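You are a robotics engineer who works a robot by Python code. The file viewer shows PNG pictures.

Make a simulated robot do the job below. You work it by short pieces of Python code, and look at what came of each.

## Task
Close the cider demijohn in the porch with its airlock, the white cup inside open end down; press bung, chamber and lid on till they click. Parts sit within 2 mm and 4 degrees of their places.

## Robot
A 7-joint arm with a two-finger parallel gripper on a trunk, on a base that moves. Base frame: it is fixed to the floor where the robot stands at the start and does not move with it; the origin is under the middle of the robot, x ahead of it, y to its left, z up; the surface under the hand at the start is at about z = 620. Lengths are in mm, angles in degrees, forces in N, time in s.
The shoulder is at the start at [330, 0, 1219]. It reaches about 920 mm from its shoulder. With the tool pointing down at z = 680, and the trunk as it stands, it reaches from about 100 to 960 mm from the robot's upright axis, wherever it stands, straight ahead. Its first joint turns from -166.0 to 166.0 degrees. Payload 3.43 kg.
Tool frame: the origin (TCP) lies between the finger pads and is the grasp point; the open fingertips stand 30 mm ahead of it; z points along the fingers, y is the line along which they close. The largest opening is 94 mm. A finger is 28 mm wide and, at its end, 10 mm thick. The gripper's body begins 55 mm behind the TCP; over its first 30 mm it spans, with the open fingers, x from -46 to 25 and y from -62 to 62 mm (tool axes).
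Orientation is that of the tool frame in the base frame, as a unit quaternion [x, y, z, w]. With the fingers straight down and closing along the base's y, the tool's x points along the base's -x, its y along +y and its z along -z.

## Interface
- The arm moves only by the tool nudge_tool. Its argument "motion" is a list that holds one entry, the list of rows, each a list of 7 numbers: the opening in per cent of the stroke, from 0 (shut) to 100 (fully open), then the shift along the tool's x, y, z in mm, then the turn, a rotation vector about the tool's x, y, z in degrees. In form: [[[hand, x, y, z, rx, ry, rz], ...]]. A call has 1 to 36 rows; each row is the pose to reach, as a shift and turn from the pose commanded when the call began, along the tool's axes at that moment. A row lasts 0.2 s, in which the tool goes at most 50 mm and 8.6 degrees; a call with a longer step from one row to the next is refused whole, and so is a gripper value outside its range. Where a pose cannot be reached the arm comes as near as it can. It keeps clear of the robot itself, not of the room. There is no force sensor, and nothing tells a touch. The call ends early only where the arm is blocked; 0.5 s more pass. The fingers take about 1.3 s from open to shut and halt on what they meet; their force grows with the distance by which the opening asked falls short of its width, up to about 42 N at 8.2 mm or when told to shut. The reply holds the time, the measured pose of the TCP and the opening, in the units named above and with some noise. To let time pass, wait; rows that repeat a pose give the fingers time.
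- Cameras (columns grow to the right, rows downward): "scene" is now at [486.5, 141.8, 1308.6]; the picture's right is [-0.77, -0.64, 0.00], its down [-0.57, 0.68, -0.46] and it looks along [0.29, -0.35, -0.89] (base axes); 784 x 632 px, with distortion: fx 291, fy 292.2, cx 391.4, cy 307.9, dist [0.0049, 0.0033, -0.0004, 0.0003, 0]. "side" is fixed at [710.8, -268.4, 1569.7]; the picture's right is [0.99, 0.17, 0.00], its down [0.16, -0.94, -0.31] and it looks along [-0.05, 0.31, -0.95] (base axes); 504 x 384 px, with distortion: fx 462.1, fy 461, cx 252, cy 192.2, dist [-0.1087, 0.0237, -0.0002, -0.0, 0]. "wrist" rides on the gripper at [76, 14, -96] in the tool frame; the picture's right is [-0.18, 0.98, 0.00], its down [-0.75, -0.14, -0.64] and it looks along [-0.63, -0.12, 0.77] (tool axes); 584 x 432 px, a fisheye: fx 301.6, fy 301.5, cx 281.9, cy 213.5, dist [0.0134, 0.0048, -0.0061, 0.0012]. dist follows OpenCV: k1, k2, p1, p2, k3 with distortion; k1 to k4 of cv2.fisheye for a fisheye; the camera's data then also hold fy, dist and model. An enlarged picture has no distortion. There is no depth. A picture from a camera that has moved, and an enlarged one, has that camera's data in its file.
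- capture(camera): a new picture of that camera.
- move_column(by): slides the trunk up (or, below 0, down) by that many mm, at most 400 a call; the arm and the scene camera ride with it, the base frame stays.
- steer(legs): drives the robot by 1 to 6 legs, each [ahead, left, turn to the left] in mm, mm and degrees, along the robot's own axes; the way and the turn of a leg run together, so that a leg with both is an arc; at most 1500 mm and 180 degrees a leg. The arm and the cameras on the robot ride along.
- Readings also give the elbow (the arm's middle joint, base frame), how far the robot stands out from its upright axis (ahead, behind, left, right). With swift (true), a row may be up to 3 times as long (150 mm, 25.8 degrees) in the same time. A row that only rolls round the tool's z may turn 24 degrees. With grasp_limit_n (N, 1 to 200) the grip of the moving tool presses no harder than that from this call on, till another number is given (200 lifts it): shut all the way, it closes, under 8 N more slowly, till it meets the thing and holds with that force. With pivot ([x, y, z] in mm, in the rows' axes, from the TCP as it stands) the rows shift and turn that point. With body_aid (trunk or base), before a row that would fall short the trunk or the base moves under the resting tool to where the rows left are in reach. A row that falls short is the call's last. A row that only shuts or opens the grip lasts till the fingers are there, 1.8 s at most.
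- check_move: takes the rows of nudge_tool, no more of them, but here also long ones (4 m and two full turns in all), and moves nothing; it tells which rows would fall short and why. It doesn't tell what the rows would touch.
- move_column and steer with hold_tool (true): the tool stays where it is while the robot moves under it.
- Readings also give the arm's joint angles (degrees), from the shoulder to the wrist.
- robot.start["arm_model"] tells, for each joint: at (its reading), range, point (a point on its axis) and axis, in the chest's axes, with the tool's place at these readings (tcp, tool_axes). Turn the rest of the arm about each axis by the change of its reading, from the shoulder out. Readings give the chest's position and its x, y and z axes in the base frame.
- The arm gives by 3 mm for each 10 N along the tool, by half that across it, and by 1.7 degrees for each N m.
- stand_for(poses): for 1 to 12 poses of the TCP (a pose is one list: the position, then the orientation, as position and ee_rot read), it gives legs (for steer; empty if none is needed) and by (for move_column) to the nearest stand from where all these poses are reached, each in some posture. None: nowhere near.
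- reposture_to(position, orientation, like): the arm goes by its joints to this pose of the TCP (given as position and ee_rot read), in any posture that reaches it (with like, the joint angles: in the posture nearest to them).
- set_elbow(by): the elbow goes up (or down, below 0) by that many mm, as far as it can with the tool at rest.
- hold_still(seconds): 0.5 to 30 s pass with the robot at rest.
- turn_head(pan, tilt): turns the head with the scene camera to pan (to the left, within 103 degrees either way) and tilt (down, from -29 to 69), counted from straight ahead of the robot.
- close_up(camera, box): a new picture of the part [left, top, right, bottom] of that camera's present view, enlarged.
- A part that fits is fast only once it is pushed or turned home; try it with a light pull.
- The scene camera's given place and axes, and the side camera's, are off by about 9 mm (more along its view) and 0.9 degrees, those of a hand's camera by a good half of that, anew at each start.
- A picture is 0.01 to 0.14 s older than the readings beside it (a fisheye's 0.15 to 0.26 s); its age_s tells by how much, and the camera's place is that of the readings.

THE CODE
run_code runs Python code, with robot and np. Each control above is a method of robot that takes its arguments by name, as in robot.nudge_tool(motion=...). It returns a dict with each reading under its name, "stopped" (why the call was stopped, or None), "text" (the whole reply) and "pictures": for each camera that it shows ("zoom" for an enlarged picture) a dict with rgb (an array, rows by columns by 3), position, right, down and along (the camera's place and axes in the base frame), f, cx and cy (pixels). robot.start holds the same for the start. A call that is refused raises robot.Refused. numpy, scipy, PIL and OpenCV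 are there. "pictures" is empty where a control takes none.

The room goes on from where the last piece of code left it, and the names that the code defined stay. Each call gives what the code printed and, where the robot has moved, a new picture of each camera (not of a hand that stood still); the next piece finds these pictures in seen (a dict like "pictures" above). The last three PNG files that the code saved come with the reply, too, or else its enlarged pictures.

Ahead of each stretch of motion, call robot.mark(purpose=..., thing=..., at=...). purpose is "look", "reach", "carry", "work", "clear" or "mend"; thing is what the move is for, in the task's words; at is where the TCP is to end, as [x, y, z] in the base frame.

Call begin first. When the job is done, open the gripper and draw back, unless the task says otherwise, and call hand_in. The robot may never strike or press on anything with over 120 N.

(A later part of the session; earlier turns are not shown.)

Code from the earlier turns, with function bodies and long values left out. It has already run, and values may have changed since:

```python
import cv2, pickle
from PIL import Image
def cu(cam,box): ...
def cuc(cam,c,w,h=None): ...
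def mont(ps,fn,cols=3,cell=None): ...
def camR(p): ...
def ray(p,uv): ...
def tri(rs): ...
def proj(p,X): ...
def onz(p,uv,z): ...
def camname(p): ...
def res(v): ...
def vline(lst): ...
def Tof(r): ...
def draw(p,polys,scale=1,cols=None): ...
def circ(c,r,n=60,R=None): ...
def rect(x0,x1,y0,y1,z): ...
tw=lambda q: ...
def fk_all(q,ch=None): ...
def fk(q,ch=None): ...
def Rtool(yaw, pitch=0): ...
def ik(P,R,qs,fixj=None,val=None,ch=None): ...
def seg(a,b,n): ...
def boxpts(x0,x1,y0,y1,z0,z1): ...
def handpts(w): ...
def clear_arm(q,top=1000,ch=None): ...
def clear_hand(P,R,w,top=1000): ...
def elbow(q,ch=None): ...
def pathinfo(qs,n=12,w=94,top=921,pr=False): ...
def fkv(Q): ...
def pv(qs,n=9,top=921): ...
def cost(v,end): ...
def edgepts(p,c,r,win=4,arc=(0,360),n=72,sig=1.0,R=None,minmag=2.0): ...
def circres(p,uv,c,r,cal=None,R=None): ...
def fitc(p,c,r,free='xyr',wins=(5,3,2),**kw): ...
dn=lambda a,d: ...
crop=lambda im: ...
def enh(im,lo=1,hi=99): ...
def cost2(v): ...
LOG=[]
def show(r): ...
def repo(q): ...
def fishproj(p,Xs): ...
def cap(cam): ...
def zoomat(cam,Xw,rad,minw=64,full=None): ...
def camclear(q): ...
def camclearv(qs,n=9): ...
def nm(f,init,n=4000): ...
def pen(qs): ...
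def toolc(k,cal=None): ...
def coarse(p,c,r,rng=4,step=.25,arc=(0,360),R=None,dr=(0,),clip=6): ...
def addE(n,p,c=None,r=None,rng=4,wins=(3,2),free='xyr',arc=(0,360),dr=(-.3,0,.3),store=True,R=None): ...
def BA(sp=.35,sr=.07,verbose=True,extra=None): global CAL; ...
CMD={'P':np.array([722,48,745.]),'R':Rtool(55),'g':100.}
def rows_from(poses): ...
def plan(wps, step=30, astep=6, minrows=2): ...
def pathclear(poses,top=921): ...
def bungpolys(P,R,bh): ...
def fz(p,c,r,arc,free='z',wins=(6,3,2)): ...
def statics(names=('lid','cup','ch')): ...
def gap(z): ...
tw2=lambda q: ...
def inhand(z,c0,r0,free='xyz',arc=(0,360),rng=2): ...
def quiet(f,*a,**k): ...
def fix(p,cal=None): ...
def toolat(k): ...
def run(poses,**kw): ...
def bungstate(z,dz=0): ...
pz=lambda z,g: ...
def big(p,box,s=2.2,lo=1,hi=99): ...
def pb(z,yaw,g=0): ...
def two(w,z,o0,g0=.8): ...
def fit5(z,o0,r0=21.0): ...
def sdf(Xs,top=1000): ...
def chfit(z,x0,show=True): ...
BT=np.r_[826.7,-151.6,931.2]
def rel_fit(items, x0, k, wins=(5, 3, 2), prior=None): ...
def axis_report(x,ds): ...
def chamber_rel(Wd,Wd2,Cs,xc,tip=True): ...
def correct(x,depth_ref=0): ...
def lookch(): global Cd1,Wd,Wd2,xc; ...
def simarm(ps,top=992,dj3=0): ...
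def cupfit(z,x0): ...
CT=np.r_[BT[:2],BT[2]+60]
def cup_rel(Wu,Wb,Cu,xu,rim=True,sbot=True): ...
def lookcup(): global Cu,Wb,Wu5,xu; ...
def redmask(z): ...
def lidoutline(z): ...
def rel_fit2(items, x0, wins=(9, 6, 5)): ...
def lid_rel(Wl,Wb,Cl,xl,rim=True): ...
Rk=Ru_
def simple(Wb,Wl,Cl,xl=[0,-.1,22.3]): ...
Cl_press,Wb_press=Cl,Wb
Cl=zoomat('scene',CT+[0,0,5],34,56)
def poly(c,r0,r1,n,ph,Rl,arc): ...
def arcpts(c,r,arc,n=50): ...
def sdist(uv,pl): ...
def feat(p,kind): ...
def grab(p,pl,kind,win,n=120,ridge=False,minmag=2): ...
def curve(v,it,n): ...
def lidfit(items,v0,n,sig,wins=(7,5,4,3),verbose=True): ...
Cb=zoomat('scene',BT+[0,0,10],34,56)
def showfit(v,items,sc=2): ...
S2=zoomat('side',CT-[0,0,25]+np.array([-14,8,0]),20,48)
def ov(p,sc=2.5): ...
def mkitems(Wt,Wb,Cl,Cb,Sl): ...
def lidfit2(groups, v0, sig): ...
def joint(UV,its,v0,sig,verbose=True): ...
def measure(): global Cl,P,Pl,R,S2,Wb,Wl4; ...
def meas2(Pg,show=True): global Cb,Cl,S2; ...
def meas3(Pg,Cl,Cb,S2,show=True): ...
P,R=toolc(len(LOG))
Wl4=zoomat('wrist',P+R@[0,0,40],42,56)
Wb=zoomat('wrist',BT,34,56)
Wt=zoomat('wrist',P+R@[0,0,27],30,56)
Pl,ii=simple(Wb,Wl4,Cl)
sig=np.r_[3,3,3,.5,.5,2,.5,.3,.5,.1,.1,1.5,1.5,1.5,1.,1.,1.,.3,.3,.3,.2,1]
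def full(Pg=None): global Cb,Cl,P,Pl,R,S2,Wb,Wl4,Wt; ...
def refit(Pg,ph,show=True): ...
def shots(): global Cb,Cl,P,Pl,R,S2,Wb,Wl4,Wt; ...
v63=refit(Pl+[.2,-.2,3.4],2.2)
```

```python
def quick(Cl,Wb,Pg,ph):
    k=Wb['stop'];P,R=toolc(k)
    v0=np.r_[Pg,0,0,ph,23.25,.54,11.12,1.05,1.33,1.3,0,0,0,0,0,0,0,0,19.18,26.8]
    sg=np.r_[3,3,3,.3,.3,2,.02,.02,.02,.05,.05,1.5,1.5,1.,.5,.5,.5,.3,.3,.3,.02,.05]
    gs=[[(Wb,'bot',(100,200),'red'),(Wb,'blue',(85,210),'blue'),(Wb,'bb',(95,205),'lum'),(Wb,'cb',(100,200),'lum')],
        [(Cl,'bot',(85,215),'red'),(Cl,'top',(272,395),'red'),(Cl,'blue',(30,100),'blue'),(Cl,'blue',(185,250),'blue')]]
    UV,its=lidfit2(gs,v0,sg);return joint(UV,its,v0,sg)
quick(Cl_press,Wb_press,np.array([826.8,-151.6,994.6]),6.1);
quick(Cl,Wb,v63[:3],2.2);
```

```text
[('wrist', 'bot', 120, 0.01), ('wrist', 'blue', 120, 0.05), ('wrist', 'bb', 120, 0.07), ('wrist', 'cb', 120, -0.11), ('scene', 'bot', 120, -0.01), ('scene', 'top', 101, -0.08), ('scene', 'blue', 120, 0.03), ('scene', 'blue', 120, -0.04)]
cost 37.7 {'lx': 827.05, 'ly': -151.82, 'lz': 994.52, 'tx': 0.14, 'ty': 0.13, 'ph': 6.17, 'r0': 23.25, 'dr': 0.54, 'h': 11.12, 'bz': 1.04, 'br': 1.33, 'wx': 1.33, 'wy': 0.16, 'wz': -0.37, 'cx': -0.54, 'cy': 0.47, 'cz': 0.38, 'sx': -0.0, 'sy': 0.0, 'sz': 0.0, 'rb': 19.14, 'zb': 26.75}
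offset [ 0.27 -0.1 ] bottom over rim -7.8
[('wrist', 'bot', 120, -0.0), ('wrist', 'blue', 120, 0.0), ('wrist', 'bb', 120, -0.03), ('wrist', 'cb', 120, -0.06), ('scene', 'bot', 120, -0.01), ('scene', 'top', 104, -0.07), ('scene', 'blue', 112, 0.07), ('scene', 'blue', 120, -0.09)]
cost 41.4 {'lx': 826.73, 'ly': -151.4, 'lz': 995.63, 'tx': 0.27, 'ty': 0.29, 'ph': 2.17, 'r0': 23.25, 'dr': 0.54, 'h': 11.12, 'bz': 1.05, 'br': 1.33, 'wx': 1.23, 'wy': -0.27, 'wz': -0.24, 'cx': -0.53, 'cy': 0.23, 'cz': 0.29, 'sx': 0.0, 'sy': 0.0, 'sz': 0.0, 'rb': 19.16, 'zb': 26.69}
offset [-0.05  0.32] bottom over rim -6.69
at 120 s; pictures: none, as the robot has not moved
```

```python
r=run([pz(z,0) for z in (1010,1008,1006,1006)])
shots();v64=refit(Pl+[.2,-.2,3.4],2.2)
```

```text
{'stopped': None, 'time_s': 120.8, 'position': [826.4, -151.2, 1013.5], 'ee_rot': [0.259, 0.966, -0.002, 0.001], 'width': 44.0, 'joint angles': [64.1, 87.1, -86.5, 110.6, 88.2, -94.4, 76.3], 'elbow': [527.0, -317.9, 1196.6], 'chest position': [329.1, 0.2, 1210.5]}
cmd [ 825.7  -149.95 1006.  ] fk-cmd [ 0.04 -1.4   7.88] [-0.27 -0.19  0.04] arm clear [186. 102. 113.] scenecam [ 486.   141.6 1301. ] pitch 0.0003
shw [ 1.32 -0.01 -0.5 ] lid [ 827.08 -151.55  991.08] offset [0.3  0.17] bottom above rim -11.123260977597852
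[('wrist', 'bot', 120, 0.04), ('wrist', 'sho', 115, 0.25), ('wrist', 'top', 120, 0.32), ('wrist', 'sho', 99, 0.21), ('wrist', 'blue', 120, -0.16), ('wrist', 'bb', 120, -0.08), ('wrist', 'cb', 120, -0.29), ('scene', 'bot', 120, 0.0), ('scene', 'top', 104, -0.51), ('scene', 'top', 117, -1.03), ('scene', 'blue', 120, 0.03), ('scene', 'bb', 119, 0.19), ('scene', 'cb', 120, -0.06), ('side', 'bot', 120, -0.43), ('side', 'bb', 120, 0.6)]
cost 105.3 {'lx': 827.15, 'ly': -151.8, 'lz': 994.47, 'tx': 0.15, 'ty': 0.04, 'ph': 2.06, 'r0': 23.25, 'dr': 0.52, 'h': 11.12, 'bz': 0.93, 'br': 1.38, 'wx': 1.33, 'wy': -0.1, 'wz': -0.14, 'cx': 0.5, 'cy': -0.55, 'cz': -0.86, 'sx': 0.01, 'sy': -0.21, 'sz': -0.15, 'rb': 19.13, 'zb': 26.78}
offset [ 0.37 -0.08] bottom over rim -7.84
in hand [-0.15 -0.22 19.26]
at 121 s; pictures: scene, wrist, side
```

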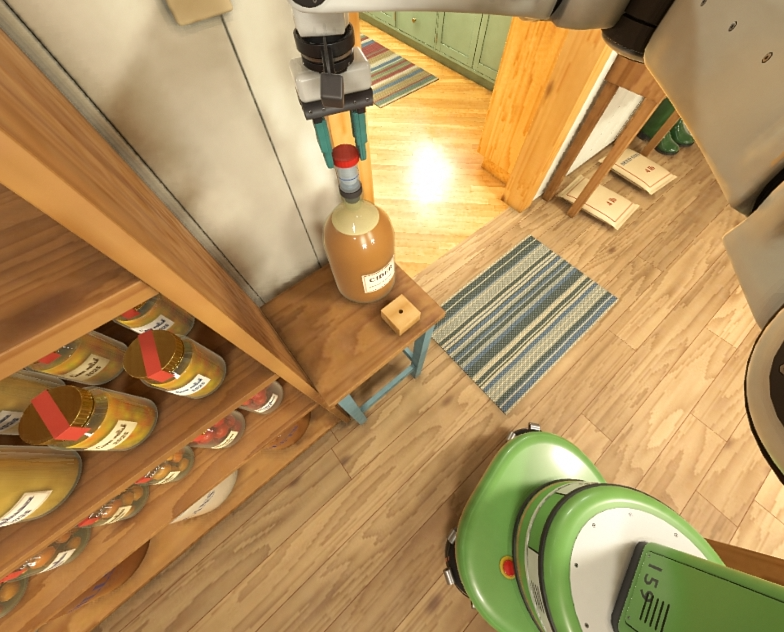

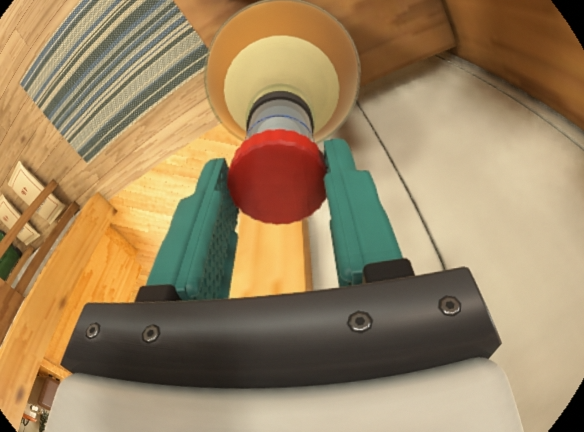

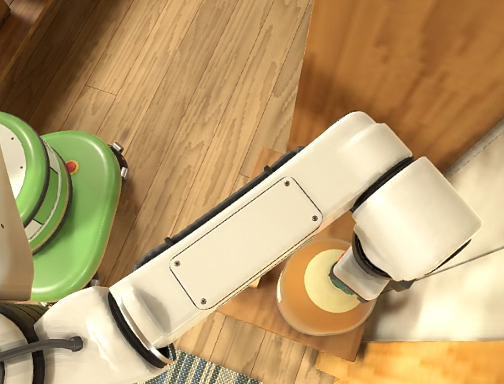

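```python
r=run([pz(z,0) for z in (1009,1011.5,1012.6)])
r=run([pz(z,0) for z in (1012.6,1012.6,1012.6,1013.3,1014.2,1015.1,1016,1016)],grasp_limit_n=4)
shots();v66=refit(np.array([827.0,-151.8,994.6]),2.1)
```

```text
{'stopped': None, 'time_s': 121.6, 'position': [826.5, -151.1, 1013.6], 'ee_rot': [0.259, 0.966, -0.003, 0.0], 'width': 44.0, 'joint angles': [64.0, 87.2, -86.4, 110.6, 88.4, -94.5, 76.4], 'elbow': [527.0, -317.9, 1196.6], 'chest position': [329.5, 0.0, 1210.0]}
cmd [ 825.7  -149.95 1012.6 ] fk-cmd [ 0.29 -0.57  1.61] [-0.24 -0.09  0.04] arm clear [186. 102. 114.] scenecam [ 486.4  141.4 1300.5] pitch -0.0001
{'stopped': None, 'time_s': 123.4, 'position': [827.0, -151.3, 1016.8], 'ee_rot': [0.257, 0.966, 0.001, -0.003], 'width': 44.5, 'joint angles': [64.0, 87.3, -86.0, 110.2, 89.1, -94.8, 76.1], 'elbow': [529.9, -318.2, 1194.5], 'chest position': [329.5, 0.2, 1210.3]}
cmd [ 825.7  -149.95 1016.  ] fk-cmd [ 0.21 -1.36  0.81] [ 0.12  0.25 -0.  ] arm clear [187. 101. 117.] scenecam [ 486.4  141.7 1300.7] pitch -0.0001
shw [ 0.58  0.47 -0.5 ] lid [ 826.35 -150.88  994.01] offset [-0.43  0.84] bottom above rim -8.194700469612826
[('wrist', 'bot', 120, 0.42), ('wrist', 'sho', 97, 0.07), ('wrist', 'top', 120, 0.21), ('wrist', 'sho', 101, -0.04), ('wrist', 'blue', 120, -0.32), ('wrist', 'bb', 120, 0.02), ('wrist', 'cb', 120, -0.41), ('scene', 'bot', 9, 0.44), ('scene', 'top', 10, -3.5), ('scene', 'top', 60, -0.8), ('scene', 'blue', 120, 0.22), ('scene', 'bb', 120, -0.11), ('scene', 'cb', 120, 0.2), ('side', 'bot', 120, -0.93), ('side', 'bb', 120, 1.0)]
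cost 164.8 {'lx': 827.39, 'ly': -151.99, 'lz': 994.49, 'tx': -0.61, 'ty': -0.39, 'ph': 1.88, 'r0': 23.46, 'dr': 0.53, 'h': 11.43, 'bz': 1.55, 'br': 1.14, 'wx': 0.88, 'wy': 0.14, 'wz': -1.53, 'cx': 2.73, 'cy': -2.51, 'cz': -3.3, 'sx': -0.16, 'sy': -0.84, 'sz': -0.83, 'rb': 19.06, 'zb': 26.44}
offset [ 0.61 -0.27] bottom over rim -8.13
in hand [-1.03 -0.41 20.77]
at 123 s; pictures: scene, wrist, side
```

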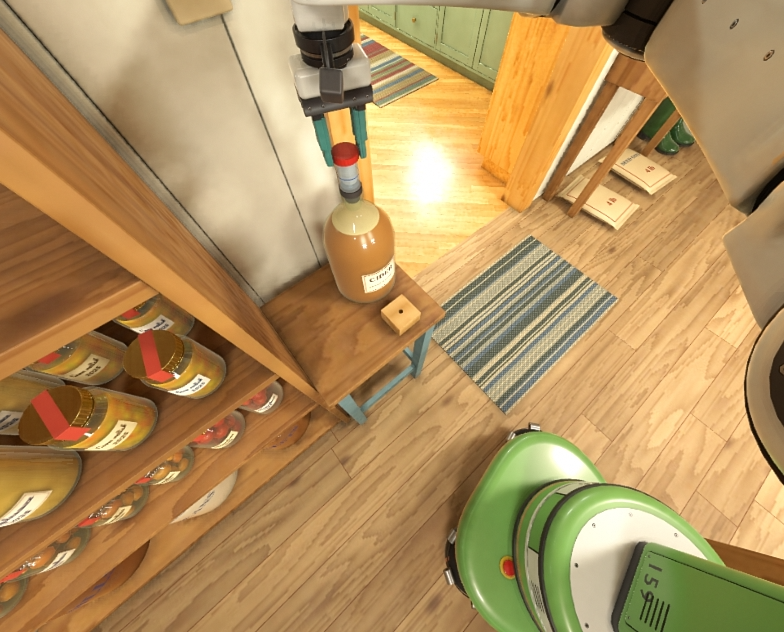

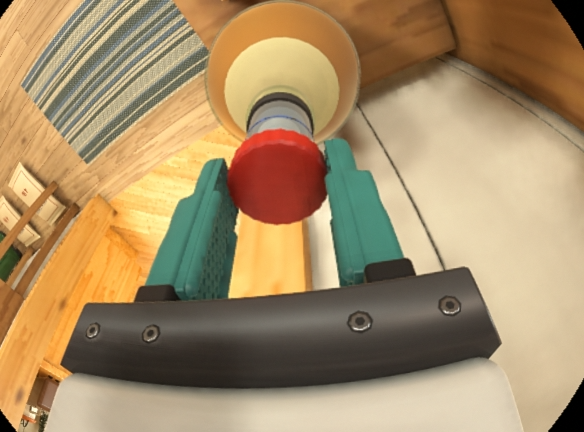

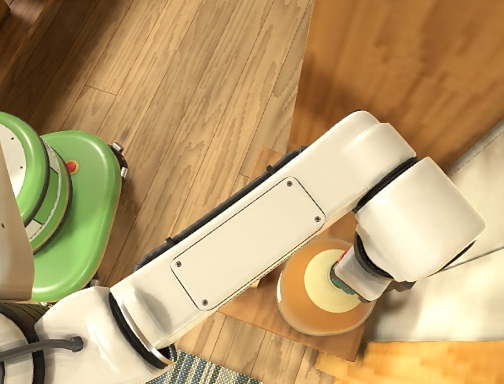

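```python
v66=refit(Pl+[.2,-.2,3.2],2.0)
Image.fromarray(cv2.resize(zoomat('scene',CT-[0,0,30],60,84)['rgb'],None,fx=1.5,fy=1.5,interpolation=cv2.INTER_CUBIC)).save('b.png')
```

```text
[('wrist', 'bot', 120, -0.22), ('wrist', 'sho', 97, -0.11), ('wrist', 'top', 120, 0.12), ('wrist', 'sho', 101, 0.24), ('wrist', 'blue', 120, -0.41), ('wrist', 'bb', 120, 0.43), ('wrist', 'cb', 120, -0.24), ('scene', 'bot', 120, 0.02), ('scene', 'top', 104, -0.18), ('scene', 'top', 112, -0.59), ('scene', 'blue', 120, 0.23), ('scene', 'bb', 120, -0.02), ('scene', 'cb', 120, -0.09), ('side', 'bot', 120, -0.65), ('side', 'bb', 120, 0.4)]
cost 379.4 {'lx': 825.54, 'ly': -150.34, 'lz': 998.7, 'tx': -0.1, 'ty': -0.1, 'ph': 1.86, 'r0': 22.89, 'dr': 0.5, 'h': 11.04, 'bz': 1.19, 'br': 1.22, 'wx': 0.64, 'wy': 0.35, 'wz': -0.58, 'cx': 0.8, 'cy': -0.89, 'cz': -1.06, 'sx': -1.65, 'sy': -13.78, 'sz': -0.12, 'rb': 19.13, 'zb': 26.73}
offset [-1.24  1.38] bottom over rim -3.54
in hand [ 1.1   0.04 17.53]
at 123 s; pictures: b.png
```

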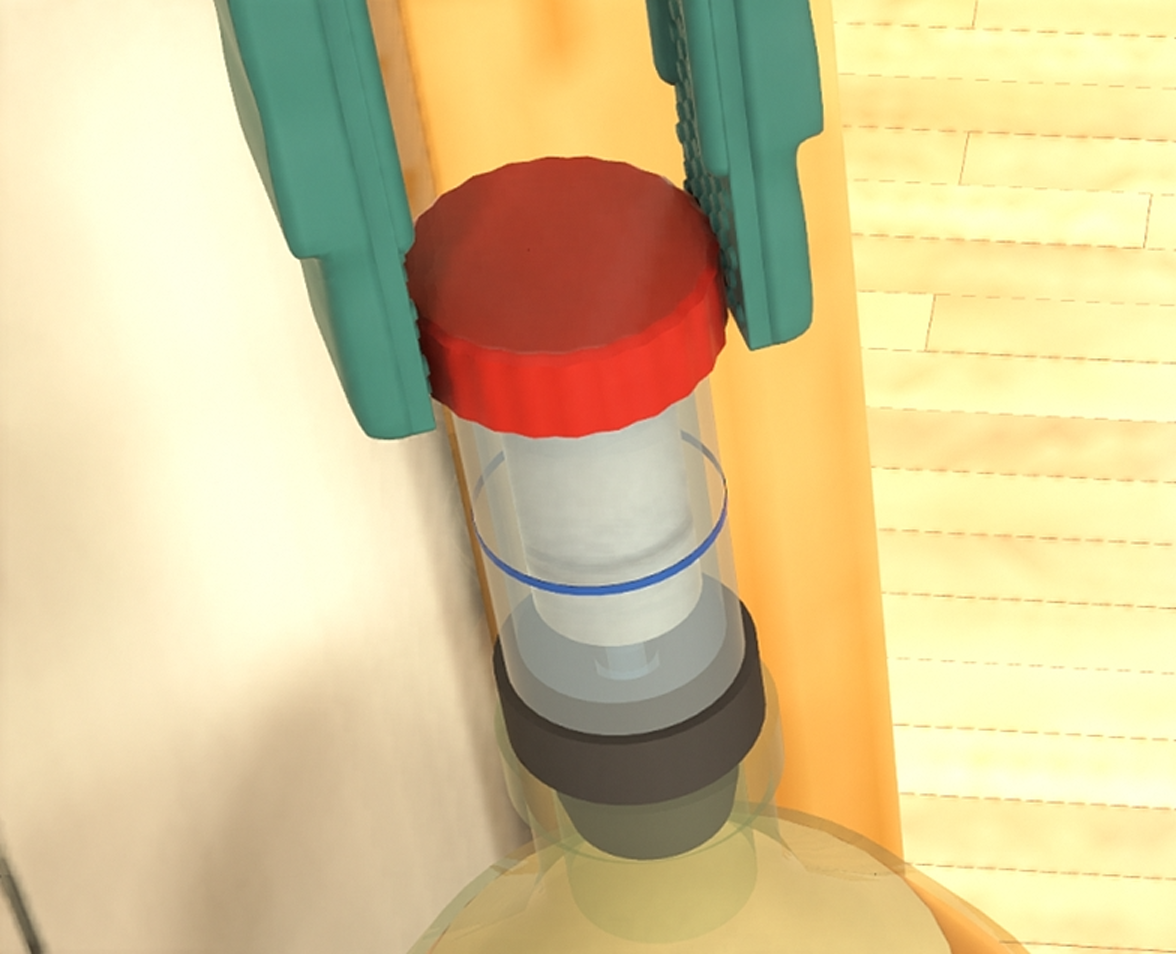

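```python
def wristonly(Wt,Wb,Pg,ph):
    k=Wb['stop'];P,R=toolc(k)
    # lid taken as centred; its height and the camera's follow
    v0=np.r_[Pg,0,0,ph,23.25,.54,11.12,1.05,1.33,1.3,0,-1,0,0,0,0,0,0,19.18,26.8]
    sg=np.r_[3,3,3,.3,.3,2,.01,.02,.02,.05,.05,3,3,3.,.5,.5,.5,.3,.3,.3,.01,.01]
    return v0,sg
for k in (62,63,64,65,66):
    print(k,LOG[k-1]['time_s'],LOG[k-1]['position'],{c:p.get('age_s') for c,p in LOG[k-1]['pictures'].items()})
print(Wb['age_s'],Cl['age_s'],S2['age_s'])
its=[i for i in mkitems(Wt,Wb,Cl,Cb,None) if i[0]['cam']=='wrist']
v0=v66.copy();v0[6:11]=[23.25,.54,11.12,1.05,1.33];v0[20:]=[19.18,26.8]
sg=np.r_[3,3,3,.3,.3,2,.01,.02,.02,.05,.05,3,3,3.,.5,.5,.5,.3,.3,.3,.01,.01]
UV,its=lidfit2([its],v66,sig)
v=joint(UV,its,v0,sg);print('in hand',(v[:3]-v[11:14]-P)@R)
c=lambda k:cv2.resize(LOG[k-1]['pictures']['wrist']['rgb'][70:240,200:360],None,fx=3.5,fy=3.5,interpolation=cv2.INTER_CUBIC)
mont([c(k) for k in (62,64,65,66)],'a.png',4)
```

```text
62 119.2 [825.3, -149.9, 1015.8] {}
63 119.9 [825.6, -150.0, 1015.7] {}
64 120.8 [826.4, -151.2, 1013.5] {}
65 121.6 [826.5, -151.1, 1013.6] {}
66 123.4 [827.0, -151.3, 1016.8] {}
0.197 0.041 0.029
[('wrist', 'bot', 120, -0.0), ('wrist', 'sho', 97, -0.04), ('wrist', 'top', 120, 0.01), ('wrist', 'sho', 103, -0.0), ('wrist', 'blue', 120, 0.09), ('wrist', 'bb', 120, -0.0), ('wrist', 'cb', 120, -0.14)]
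cost 15.3 {'lx': 826.77, 'ly': -151.56, 'lz': 995.1, 'tx': -0.3, 'ty': -0.04, 'ph': 1.91, 'r0': 23.25, 'dr': 0.54, 'h': 11.12, 'bz': 1.05, 'br': 1.32, 'wx': 1.04, 'wy': -0.1, 'wz': -2.51, 'cx': 0.8, 'cy': -0.89, 'cz': -1.06, 'sx': -1.65, 'sy': -13.78, 'sz': -0.12, 'rb': 19.19, 'zb': 26.8}
offset [-0.01  0.16] bottom over rim -7.22
in hand [-0.01 -0.21 19.2 ]
Traceback (most recent call last):
  File "code116", line 16, in <module>
    mont([c(k) for k in (62,64,65,66)],'a.png',4)
          ~^^^
  File "code116", line 15, in <lambda>
    c=lambda k:cv2.resize(LOG[k-1]['pictures']['wrist']['rgb'][70:240,200:360],None,fx=3.5,fy=3.5,interpolation=cv2.INTER_CUBIC)
                          ~~~~~~~~~~~~~~~~~~~~^^^^^^^^^
KeyError: 'wrist'
at 123 s; pictures: none, as the robot has not moved
```

```python
robot.mark(purpose='mend',thing='lid',at=[825.7,-149.95,1012])
r=run([pz(z,0) for z in (1016,1015.2,1014,1012.9,1011.9,1011.9)],grasp_limit_n=200)
shots();v67=refit(Pl+[.2,-.2,3.4],2.0)
```

```text
{'stopped': None, 'time_s': 124.6, 'position': [826.8, -149.5, 1015.0], 'ee_rot': [0.258, 0.966, -0.002, 0.001], 'width': 44.1, 'joint angles': [64.1, 87.1, -86.3, 110.6, 88.3, -94.7, 76.3], 'elbow': [522.4, -317.6, 1196.2], 'chest position': [329.4, 0.2, 1210.3]}
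cmd [ 825.7  -149.95 1011.9 ] fk-cmd [-0.13 -1.71  2.84] [-0.33 -0.08  0.04] arm clear [187. 102. 114.] scenecam [ 486.3  141.7 1300.8] pitch 0.0
shw [ 1.5   0.68 -0.5 ] lid [ 827.06 -151.2   991.94] offset [0.28 0.52] bottom above rim -10.257756868434853
[('wrist', 'bot', 120, 0.05), ('wrist', 'sho', 91, 0.26), ('wrist', 'top', 120, 0.21), ('wrist', 'sho', 105, 0.18), ('wrist', 'blue', 120, -0.16), ('wrist', 'bb', 120, -0.25), ('wrist', 'cb', 120, -0.27), ('scene', 'bot', 120, 0.02), ('scene', 'top', 105, -0.55), ('scene', 'top', 117, -1.05), ('scene', 'blue', 120, -0.0), ('scene', 'bb', 119, 0.17), ('scene', 'cb', 120, -0.02), ('side', 'bot', 120, -0.51), ('side', 'bb', 120, 0.57)]
cost 96.1 {'lx': 827.0, 'ly': -151.42, 'lz': 995.62, 'tx': -0.35, 'ty': -0.53, 'ph': 1.94, 'r0': 23.26, 'dr': 0.53, 'h': 11.12, 'bz': 0.96, 'br': 1.37, 'wx': 1.41, 'wy': 0.63, 'wz': 0.26, 'cx': 0.23, 'cy': -0.39, 'cz': -0.47, 'sx': 0.04, 'sy': -0.24, 'sz': -0.13, 'rb': 19.18, 'zb': 26.77}
offset [0.22 0.3 ] bottom over rim -6.7
in hand [-0.13 -0.25 19.38]
at 125 s; pictures: scene, wrist, side
```

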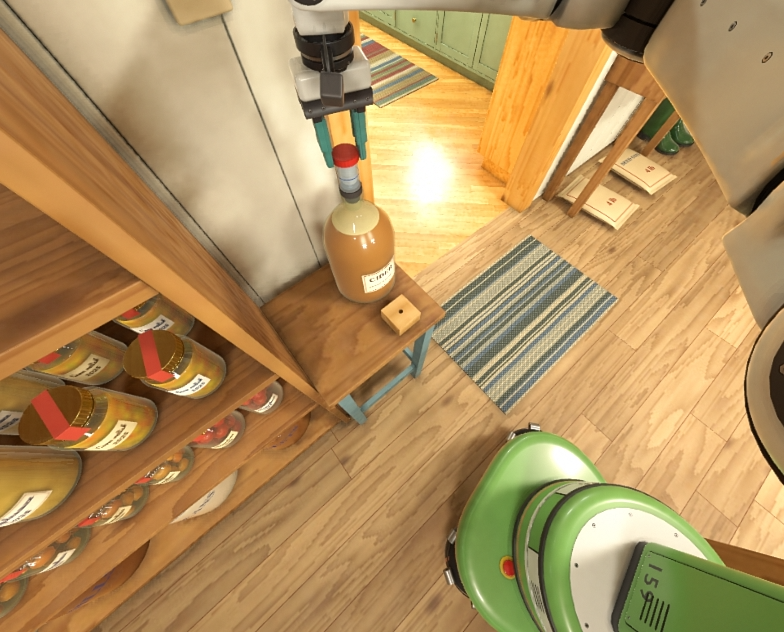

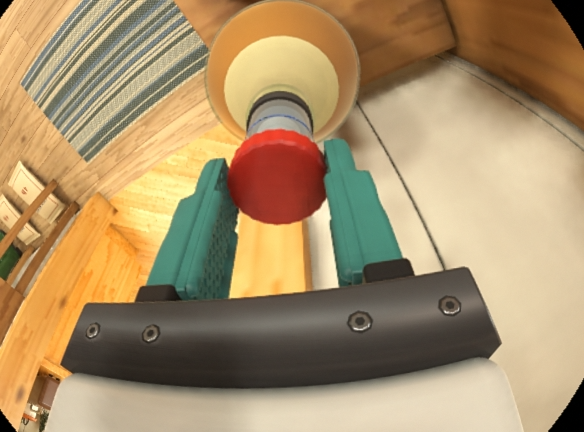

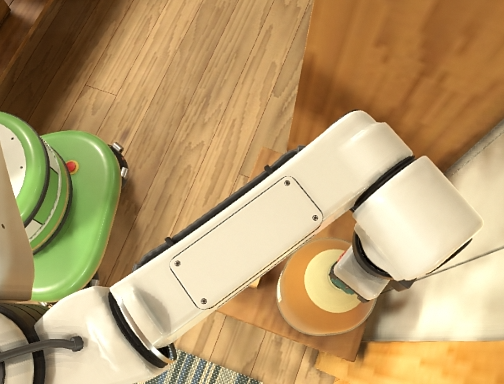

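```python
robot.mark(purpose='work',thing='lid',at=[825.7,-150.0,1013.2])
A=np.array([825.7,-150.0,0])
r=run([pz(z,0) for z in (1009.5,1006.5,1004,1004,1007,1010.5,1012.6,1013.6,1014.2,1014.2,1014.2)])
shots();v68=refit(np.array([827.05,-151.8,994.6]),2.0)
```

```text
{'stopped': None, 'time_s': 126.9, 'position': [824.7, -150.2, 1013.5], 'ee_rot': [0.26, 0.966, 0.0, -0.002], 'width': 44.1, 'joint angles': [64.1, 87.0, -86.8, 110.5, 88.4, -94.2, 76.2], 'elbow': [524.8, -315.3, 1196.9], 'chest position': [330.4, -0.4, 1213.0]}
cmd [ 825.7 -150.  1014.2] fk-cmd [-0.27 -0.88 -0.55] [-0.02  0.16  0.07] arm clear [187. 102. 110.] scenecam [ 486.6  141.4 1303.9] pitch -0.0002
shw [ 1.6  -0.47 -0.5 ] lid [ 826.92 -151.44  990.85] offset [0.14 0.28] bottom above rim -11.346640964540143
[('wrist', 'bot', 120, -0.06), ('wrist', 'sho', 95, 0.26), ('wrist', 'top', 120, 0.2), ('wrist', 'sho', 100, 0.21), ('wrist', 'blue', 120, 0.19), ('wrist', 'bb', 120, -0.29), ('wrist', 'cb', 120, -0.2), ('scene', 'bot', 120, 0.06), ('scene', 'top', 105, -0.49), ('scene', 'top', 114, -0.94), ('scene', 'blue', 120, -0.05), ('scene', 'bb', 119, 0.17), ('scene', 'cb', 120, 0.01), ('side', 'bot', 120, -0.26), ('side', 'bb', 120, 0.31)]
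cost 80.2 {'lx': 826.9, 'ly': -151.63, 'lz': 994.64, 'tx': -0.06, 'ty': -0.2, 'ph': 1.91, 'r0': 23.27, 'dr': 0.53, 'h': 11.12, 'bz': 1.01, 'br': 1.34, 'wx': 1.54, 'wy': -0.5, 'wz': 0.28, 'cx': 0.21, 'cy': -0.31, 'cz': -0.16, 'sx': 0.1, 'sy': -0.26, 'sz': -0.07, 'rb': 19.22, 'zb': 26.78}
offset [0.12 0.09] bottom over rim -7.68
in hand [-0.1  -0.23 19.29]
at 127 s; pictures: scene, wrist, side
```

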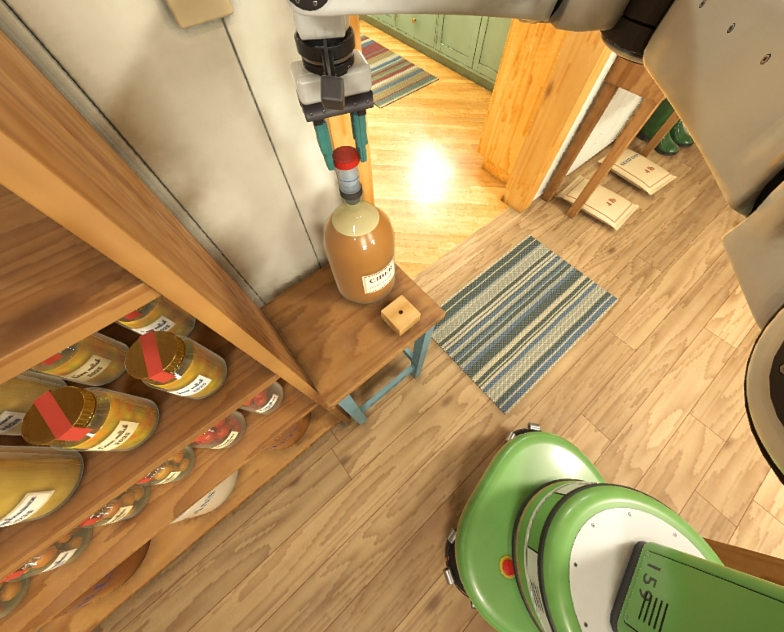

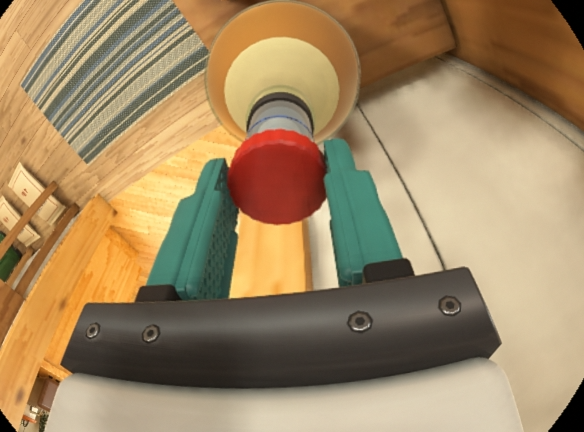

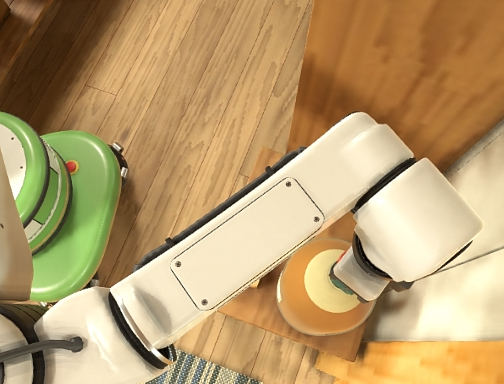

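```python
save=dict(CMD);CMD.update(P=np.r_[A[:2],1012.8],g=68)
ps=plan([(np.r_[A[:2]+[-3,1.7],1038],Rk,68),(np.array([750,-120,1075.]),Rk,80)],step=22)
CMD.update(save)
ps=[pz(1012.8,0),pz(1012.8,68)]+ps
for p in ps:print(p[0].round(1),round(p[2]))
print(robot.check_move(motion=[rows_from(ps)])['text'][:400])
```

```text
[ 825.7 -150.  1012.8] 0
[ 825.7 -150.  1012.8] 68
[ 825.3 -149.7 1022.5] 68
[ 822.6 -148.3 1038.2] 68
[ 816.9 -145.7 1049.1] 69
[ 806.3 -141.4 1059.1] 70
[ 791.4 -135.7 1067.4] 73
[ 772.5 -128.5 1072.9] 76
[ 757.9 -123.  1074.8] 79
[ 750. -120. 1075.] 80
every row is in reach
at 127 s; pictures: scene, wrist, side
```

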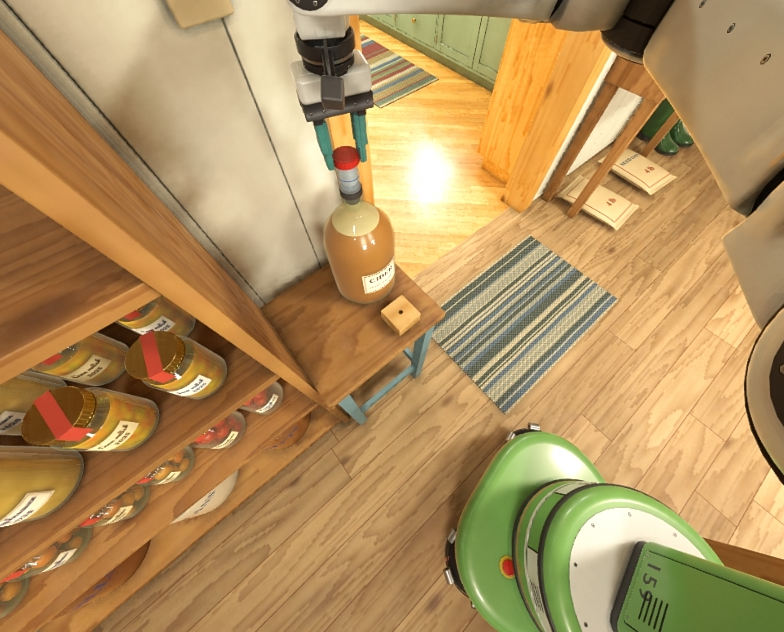

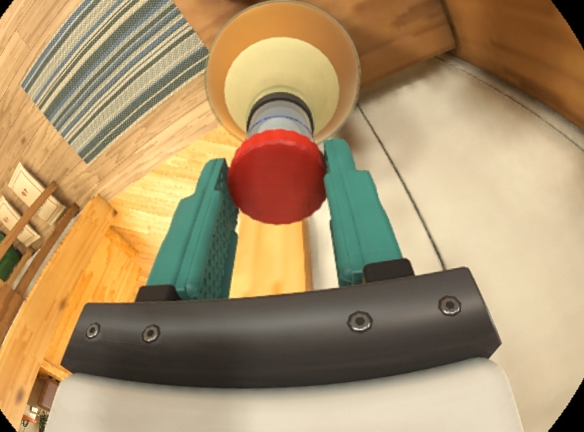

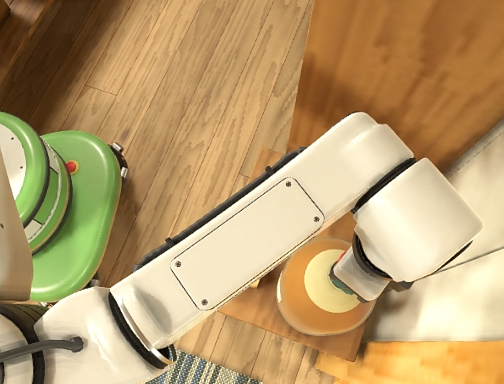

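```python
S=simarm(ps,top=996);print(S)
if S[:,6:9].min()>40:
    robot.mark(purpose='clear',thing='lid',at=[750,-120,1075])
    r=run(ps)
```

```text
[[ 826. -150. 1013.   87.  -87.  -94.  186.  101.  108.  201.   97.  -13.   99.    0.]
 [ 826. -150. 1013.   87.  -87.  -94.  186.  101.  108.  201.   97.  -13.   99.    0.]
 [ 825. -150. 1022.   88.  -86.  -95.  186.  101.  117.  201.   98.   -4.   99.    0.]
 [ 823. -148. 1038.   89.  -85.  -96.  185.  104.  133.  200.  100.   12.   99.    0.]
 [ 817. -146. 1049.   90.  -83.  -96.  184.  110.  144.  198.  106.   23.   99.    0.]
 [ 806. -141. 1059.   90.  -82.  -97.  184.  121.  154.  196.  118.   33.   99.    0.]
 [ 791. -136. 1067.   91.  -81.  -97.  183.  137.  163.  193.  133.   41.   99.    0.]
 [ 772. -128. 1073.   91.  -80.  -98.  182.  157.  171.  189.  153.   51.  100.    0.]
 [ 758. -123. 1075.   91.  -80.  -98.  181.  172.  176.  187.  169.   61.  100.    0.]
 [ 750. -120. 1075.   91.  -79.  -98.  180.  181.  178.  185.  177.   67.  100.    0.]]
{'stopped': None, 'time_s': 130.1, 'position': [748.7, -120.7, 1074.1], 'ee_rot': [0.259, 0.966, -0.001, 0.002], 'width': 77.8, 'joint angles': [70.7, 91.1, -78.9, 127.3, 97.5, -98.2, 87.2], 'elbow': [485.3, -338.1, 1229.3], 'chest position': [330.3, -0.3, 1212.8]}
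cmd [ 750. -120. 1075.] fk-cmd [-1.33 -0.26 -0.12] [-0.11 -0.11  0.04] arm clear [181. 184. 180.] scenecam [ 486.5  141.6 1303.8] pitch -0.0002
at 130 s; pictures: scene, wrist, side
```

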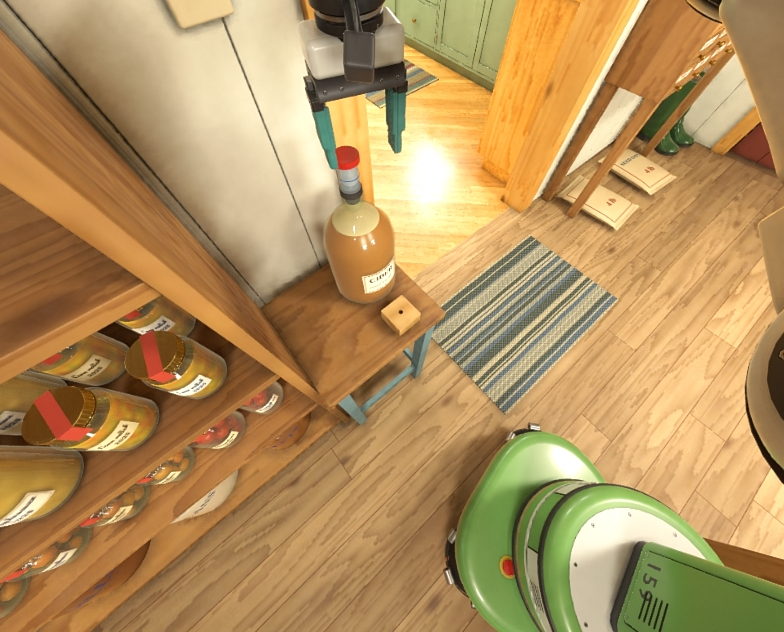

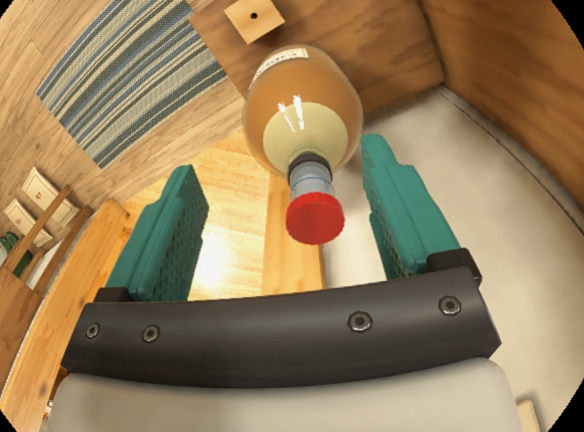

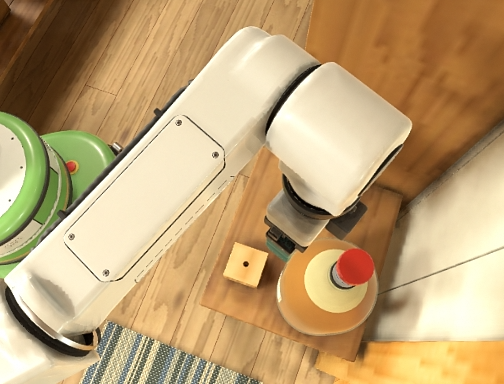

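```python
Cl=zoomat('scene',CT+[0,0,5],34,56);Cb=zoomat('scene',BT+[0,0,10],34,56);S2=zoomat('side',CT-[0,0,25],20,56)
Wt=zoomat('wrist',CT-[0,0,20],45,56);Cf=zoomat('scene',CT-[0,0,35],60,84)
v0=np.r_[826.9,-151.7,994.5,0,0,1.9,23.25,.54,11.12,1.05,1.33,1.3,0,0,0,0,0,0,0,0,19.18,26.8]
sg=np.r_[3,3,3,.5,.5,2,.02,.02,.02,.05,.05,1.5,1.5,1.5,1.,1.,1.,.3,.3,.3,.02,.05]
gs=[[(Cl,'bot',(100,215),'red'),(Cl,'top',(272,380),'red'),(Cl,'top',(110,200),'lum'),(Cb,'blue',(70,230),'blue'),(Cb,'bb',(80,200),'lum'),(Cb,'cb',(80,200),'lum')],
    [(S2,'bot',(150,300),'red'),(S2,'sho',(330,480),'red'),(S2,'bb',(160,290),'lum')],
    [(Wt,'bot',(100,215),'red'),(Wt,'top',(110,200),'lum'),(Wt,'blue',(95,220),'blue'),(Wt,'bb',(100,210),'lum')]]
UV,its=lidfit2(gs,v0,sg);vf=joint(UV,its,v0,sg)
Image.fromarray(cv2.resize(Cf['rgb'],None,fx=1.5,fy=1.5,interpolation=cv2.INTER_CUBIC)).save('b.png')
mont([showfit(vf,gs[1],1.5)[0],showfit(vf,gs[2],1.3)[0]],'c.png',2)
```

```text
[('scene', 'bot', 120, 0.22), ('scene', 'top', 102, -0.05), ('scene', 'top', 66, -0.69), ('scene', 'blue', 120, 0.01), ('scene', 'bb', 119, 0.06), ('scene', 'cb', 120, -0.14), ('side', 'bot', 120, -0.08), ('side', 'sho', 120, -0.03), ('side', 'bb', 120, 0.06), ('wrist', 'bot', 120, -0.24), ('wrist', 'top', 119, 0.19), ('wrist', 'blue', 120, -0.01), ('wrist', 'bb', 104, 0.05)]
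cost 37.1 {'lx': 826.84, 'ly': -151.77, 'lz': 994.54, 'tx': 0.12, 'ty': -0.04, 'ph': 1.93, 'r0': 23.14, 'dr': 0.54, 'h': 11.12, 'bz': 1.11, 'br': 1.27, 'wx': 1.22, 'wy': -0.57, 'wz': 1.08, 'cx': 0.29, 'cy': -0.3, 'cz': -0.22, 'sx': 0.15, 'sy': -0.31, 'sz': 0.03, 'rb': 19.17, 'zb': 26.8}
offset [ 0.06 -0.05] bottom over rim -7.78
at 130 s; pictures: b.png, c.png
```

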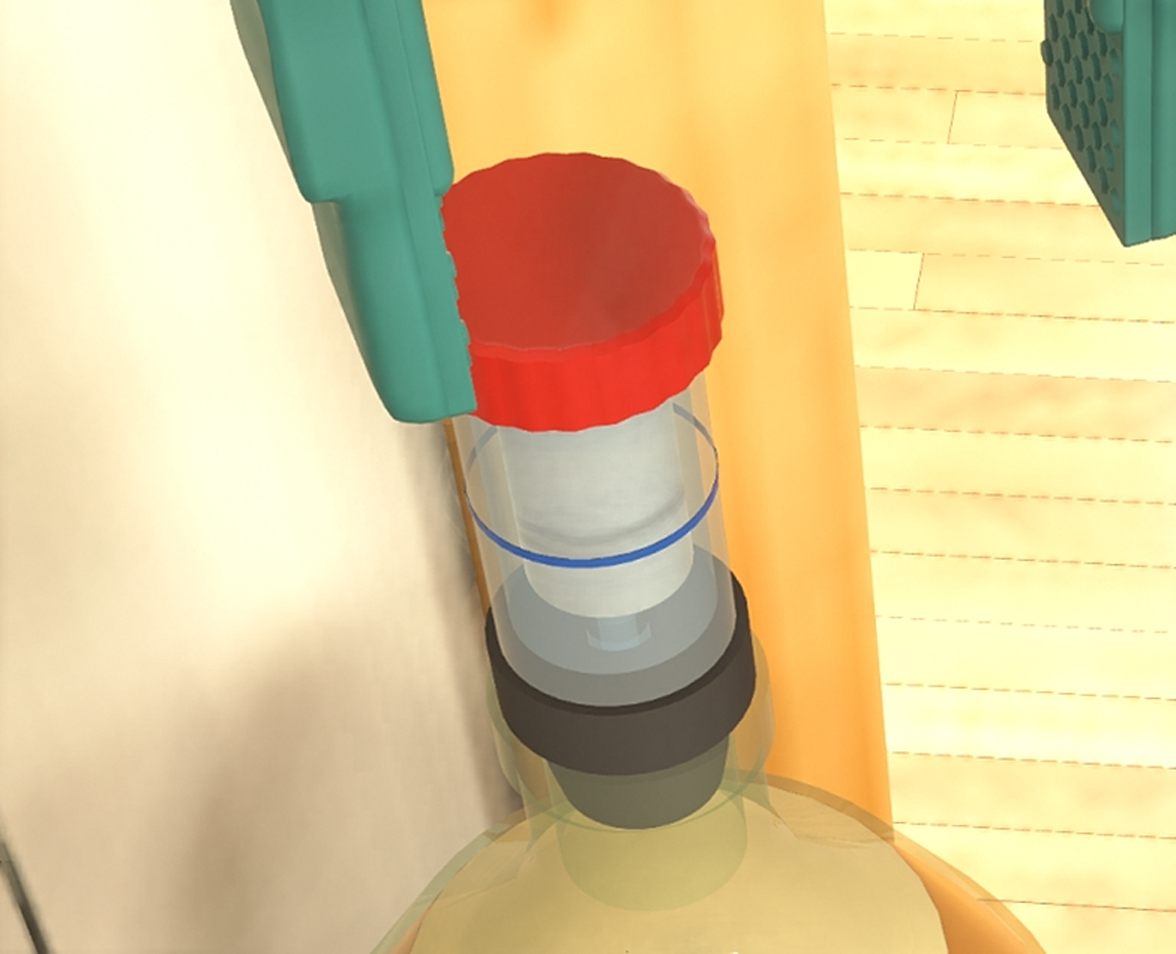

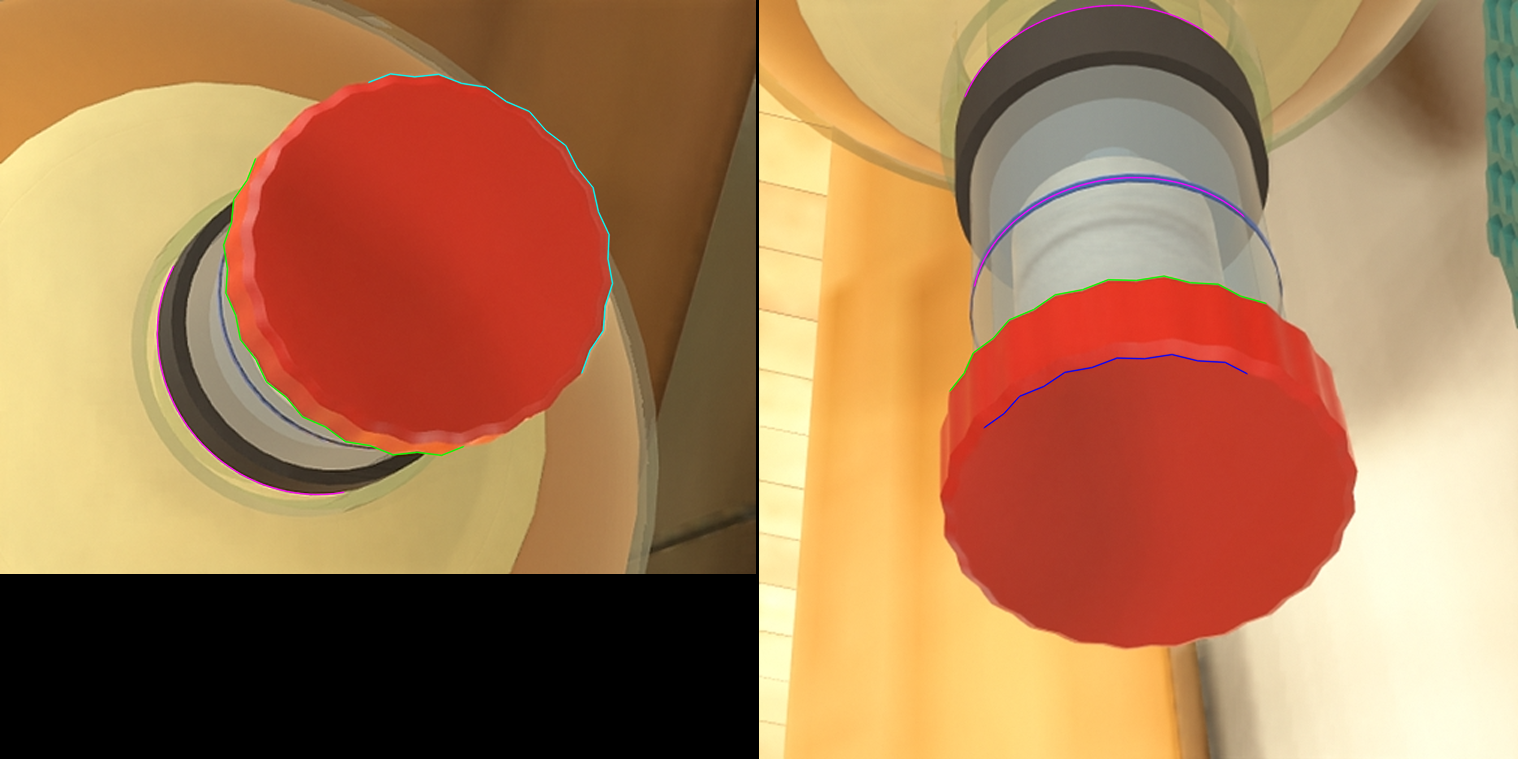

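Request:
hand_in()

```text
Handed in.
```

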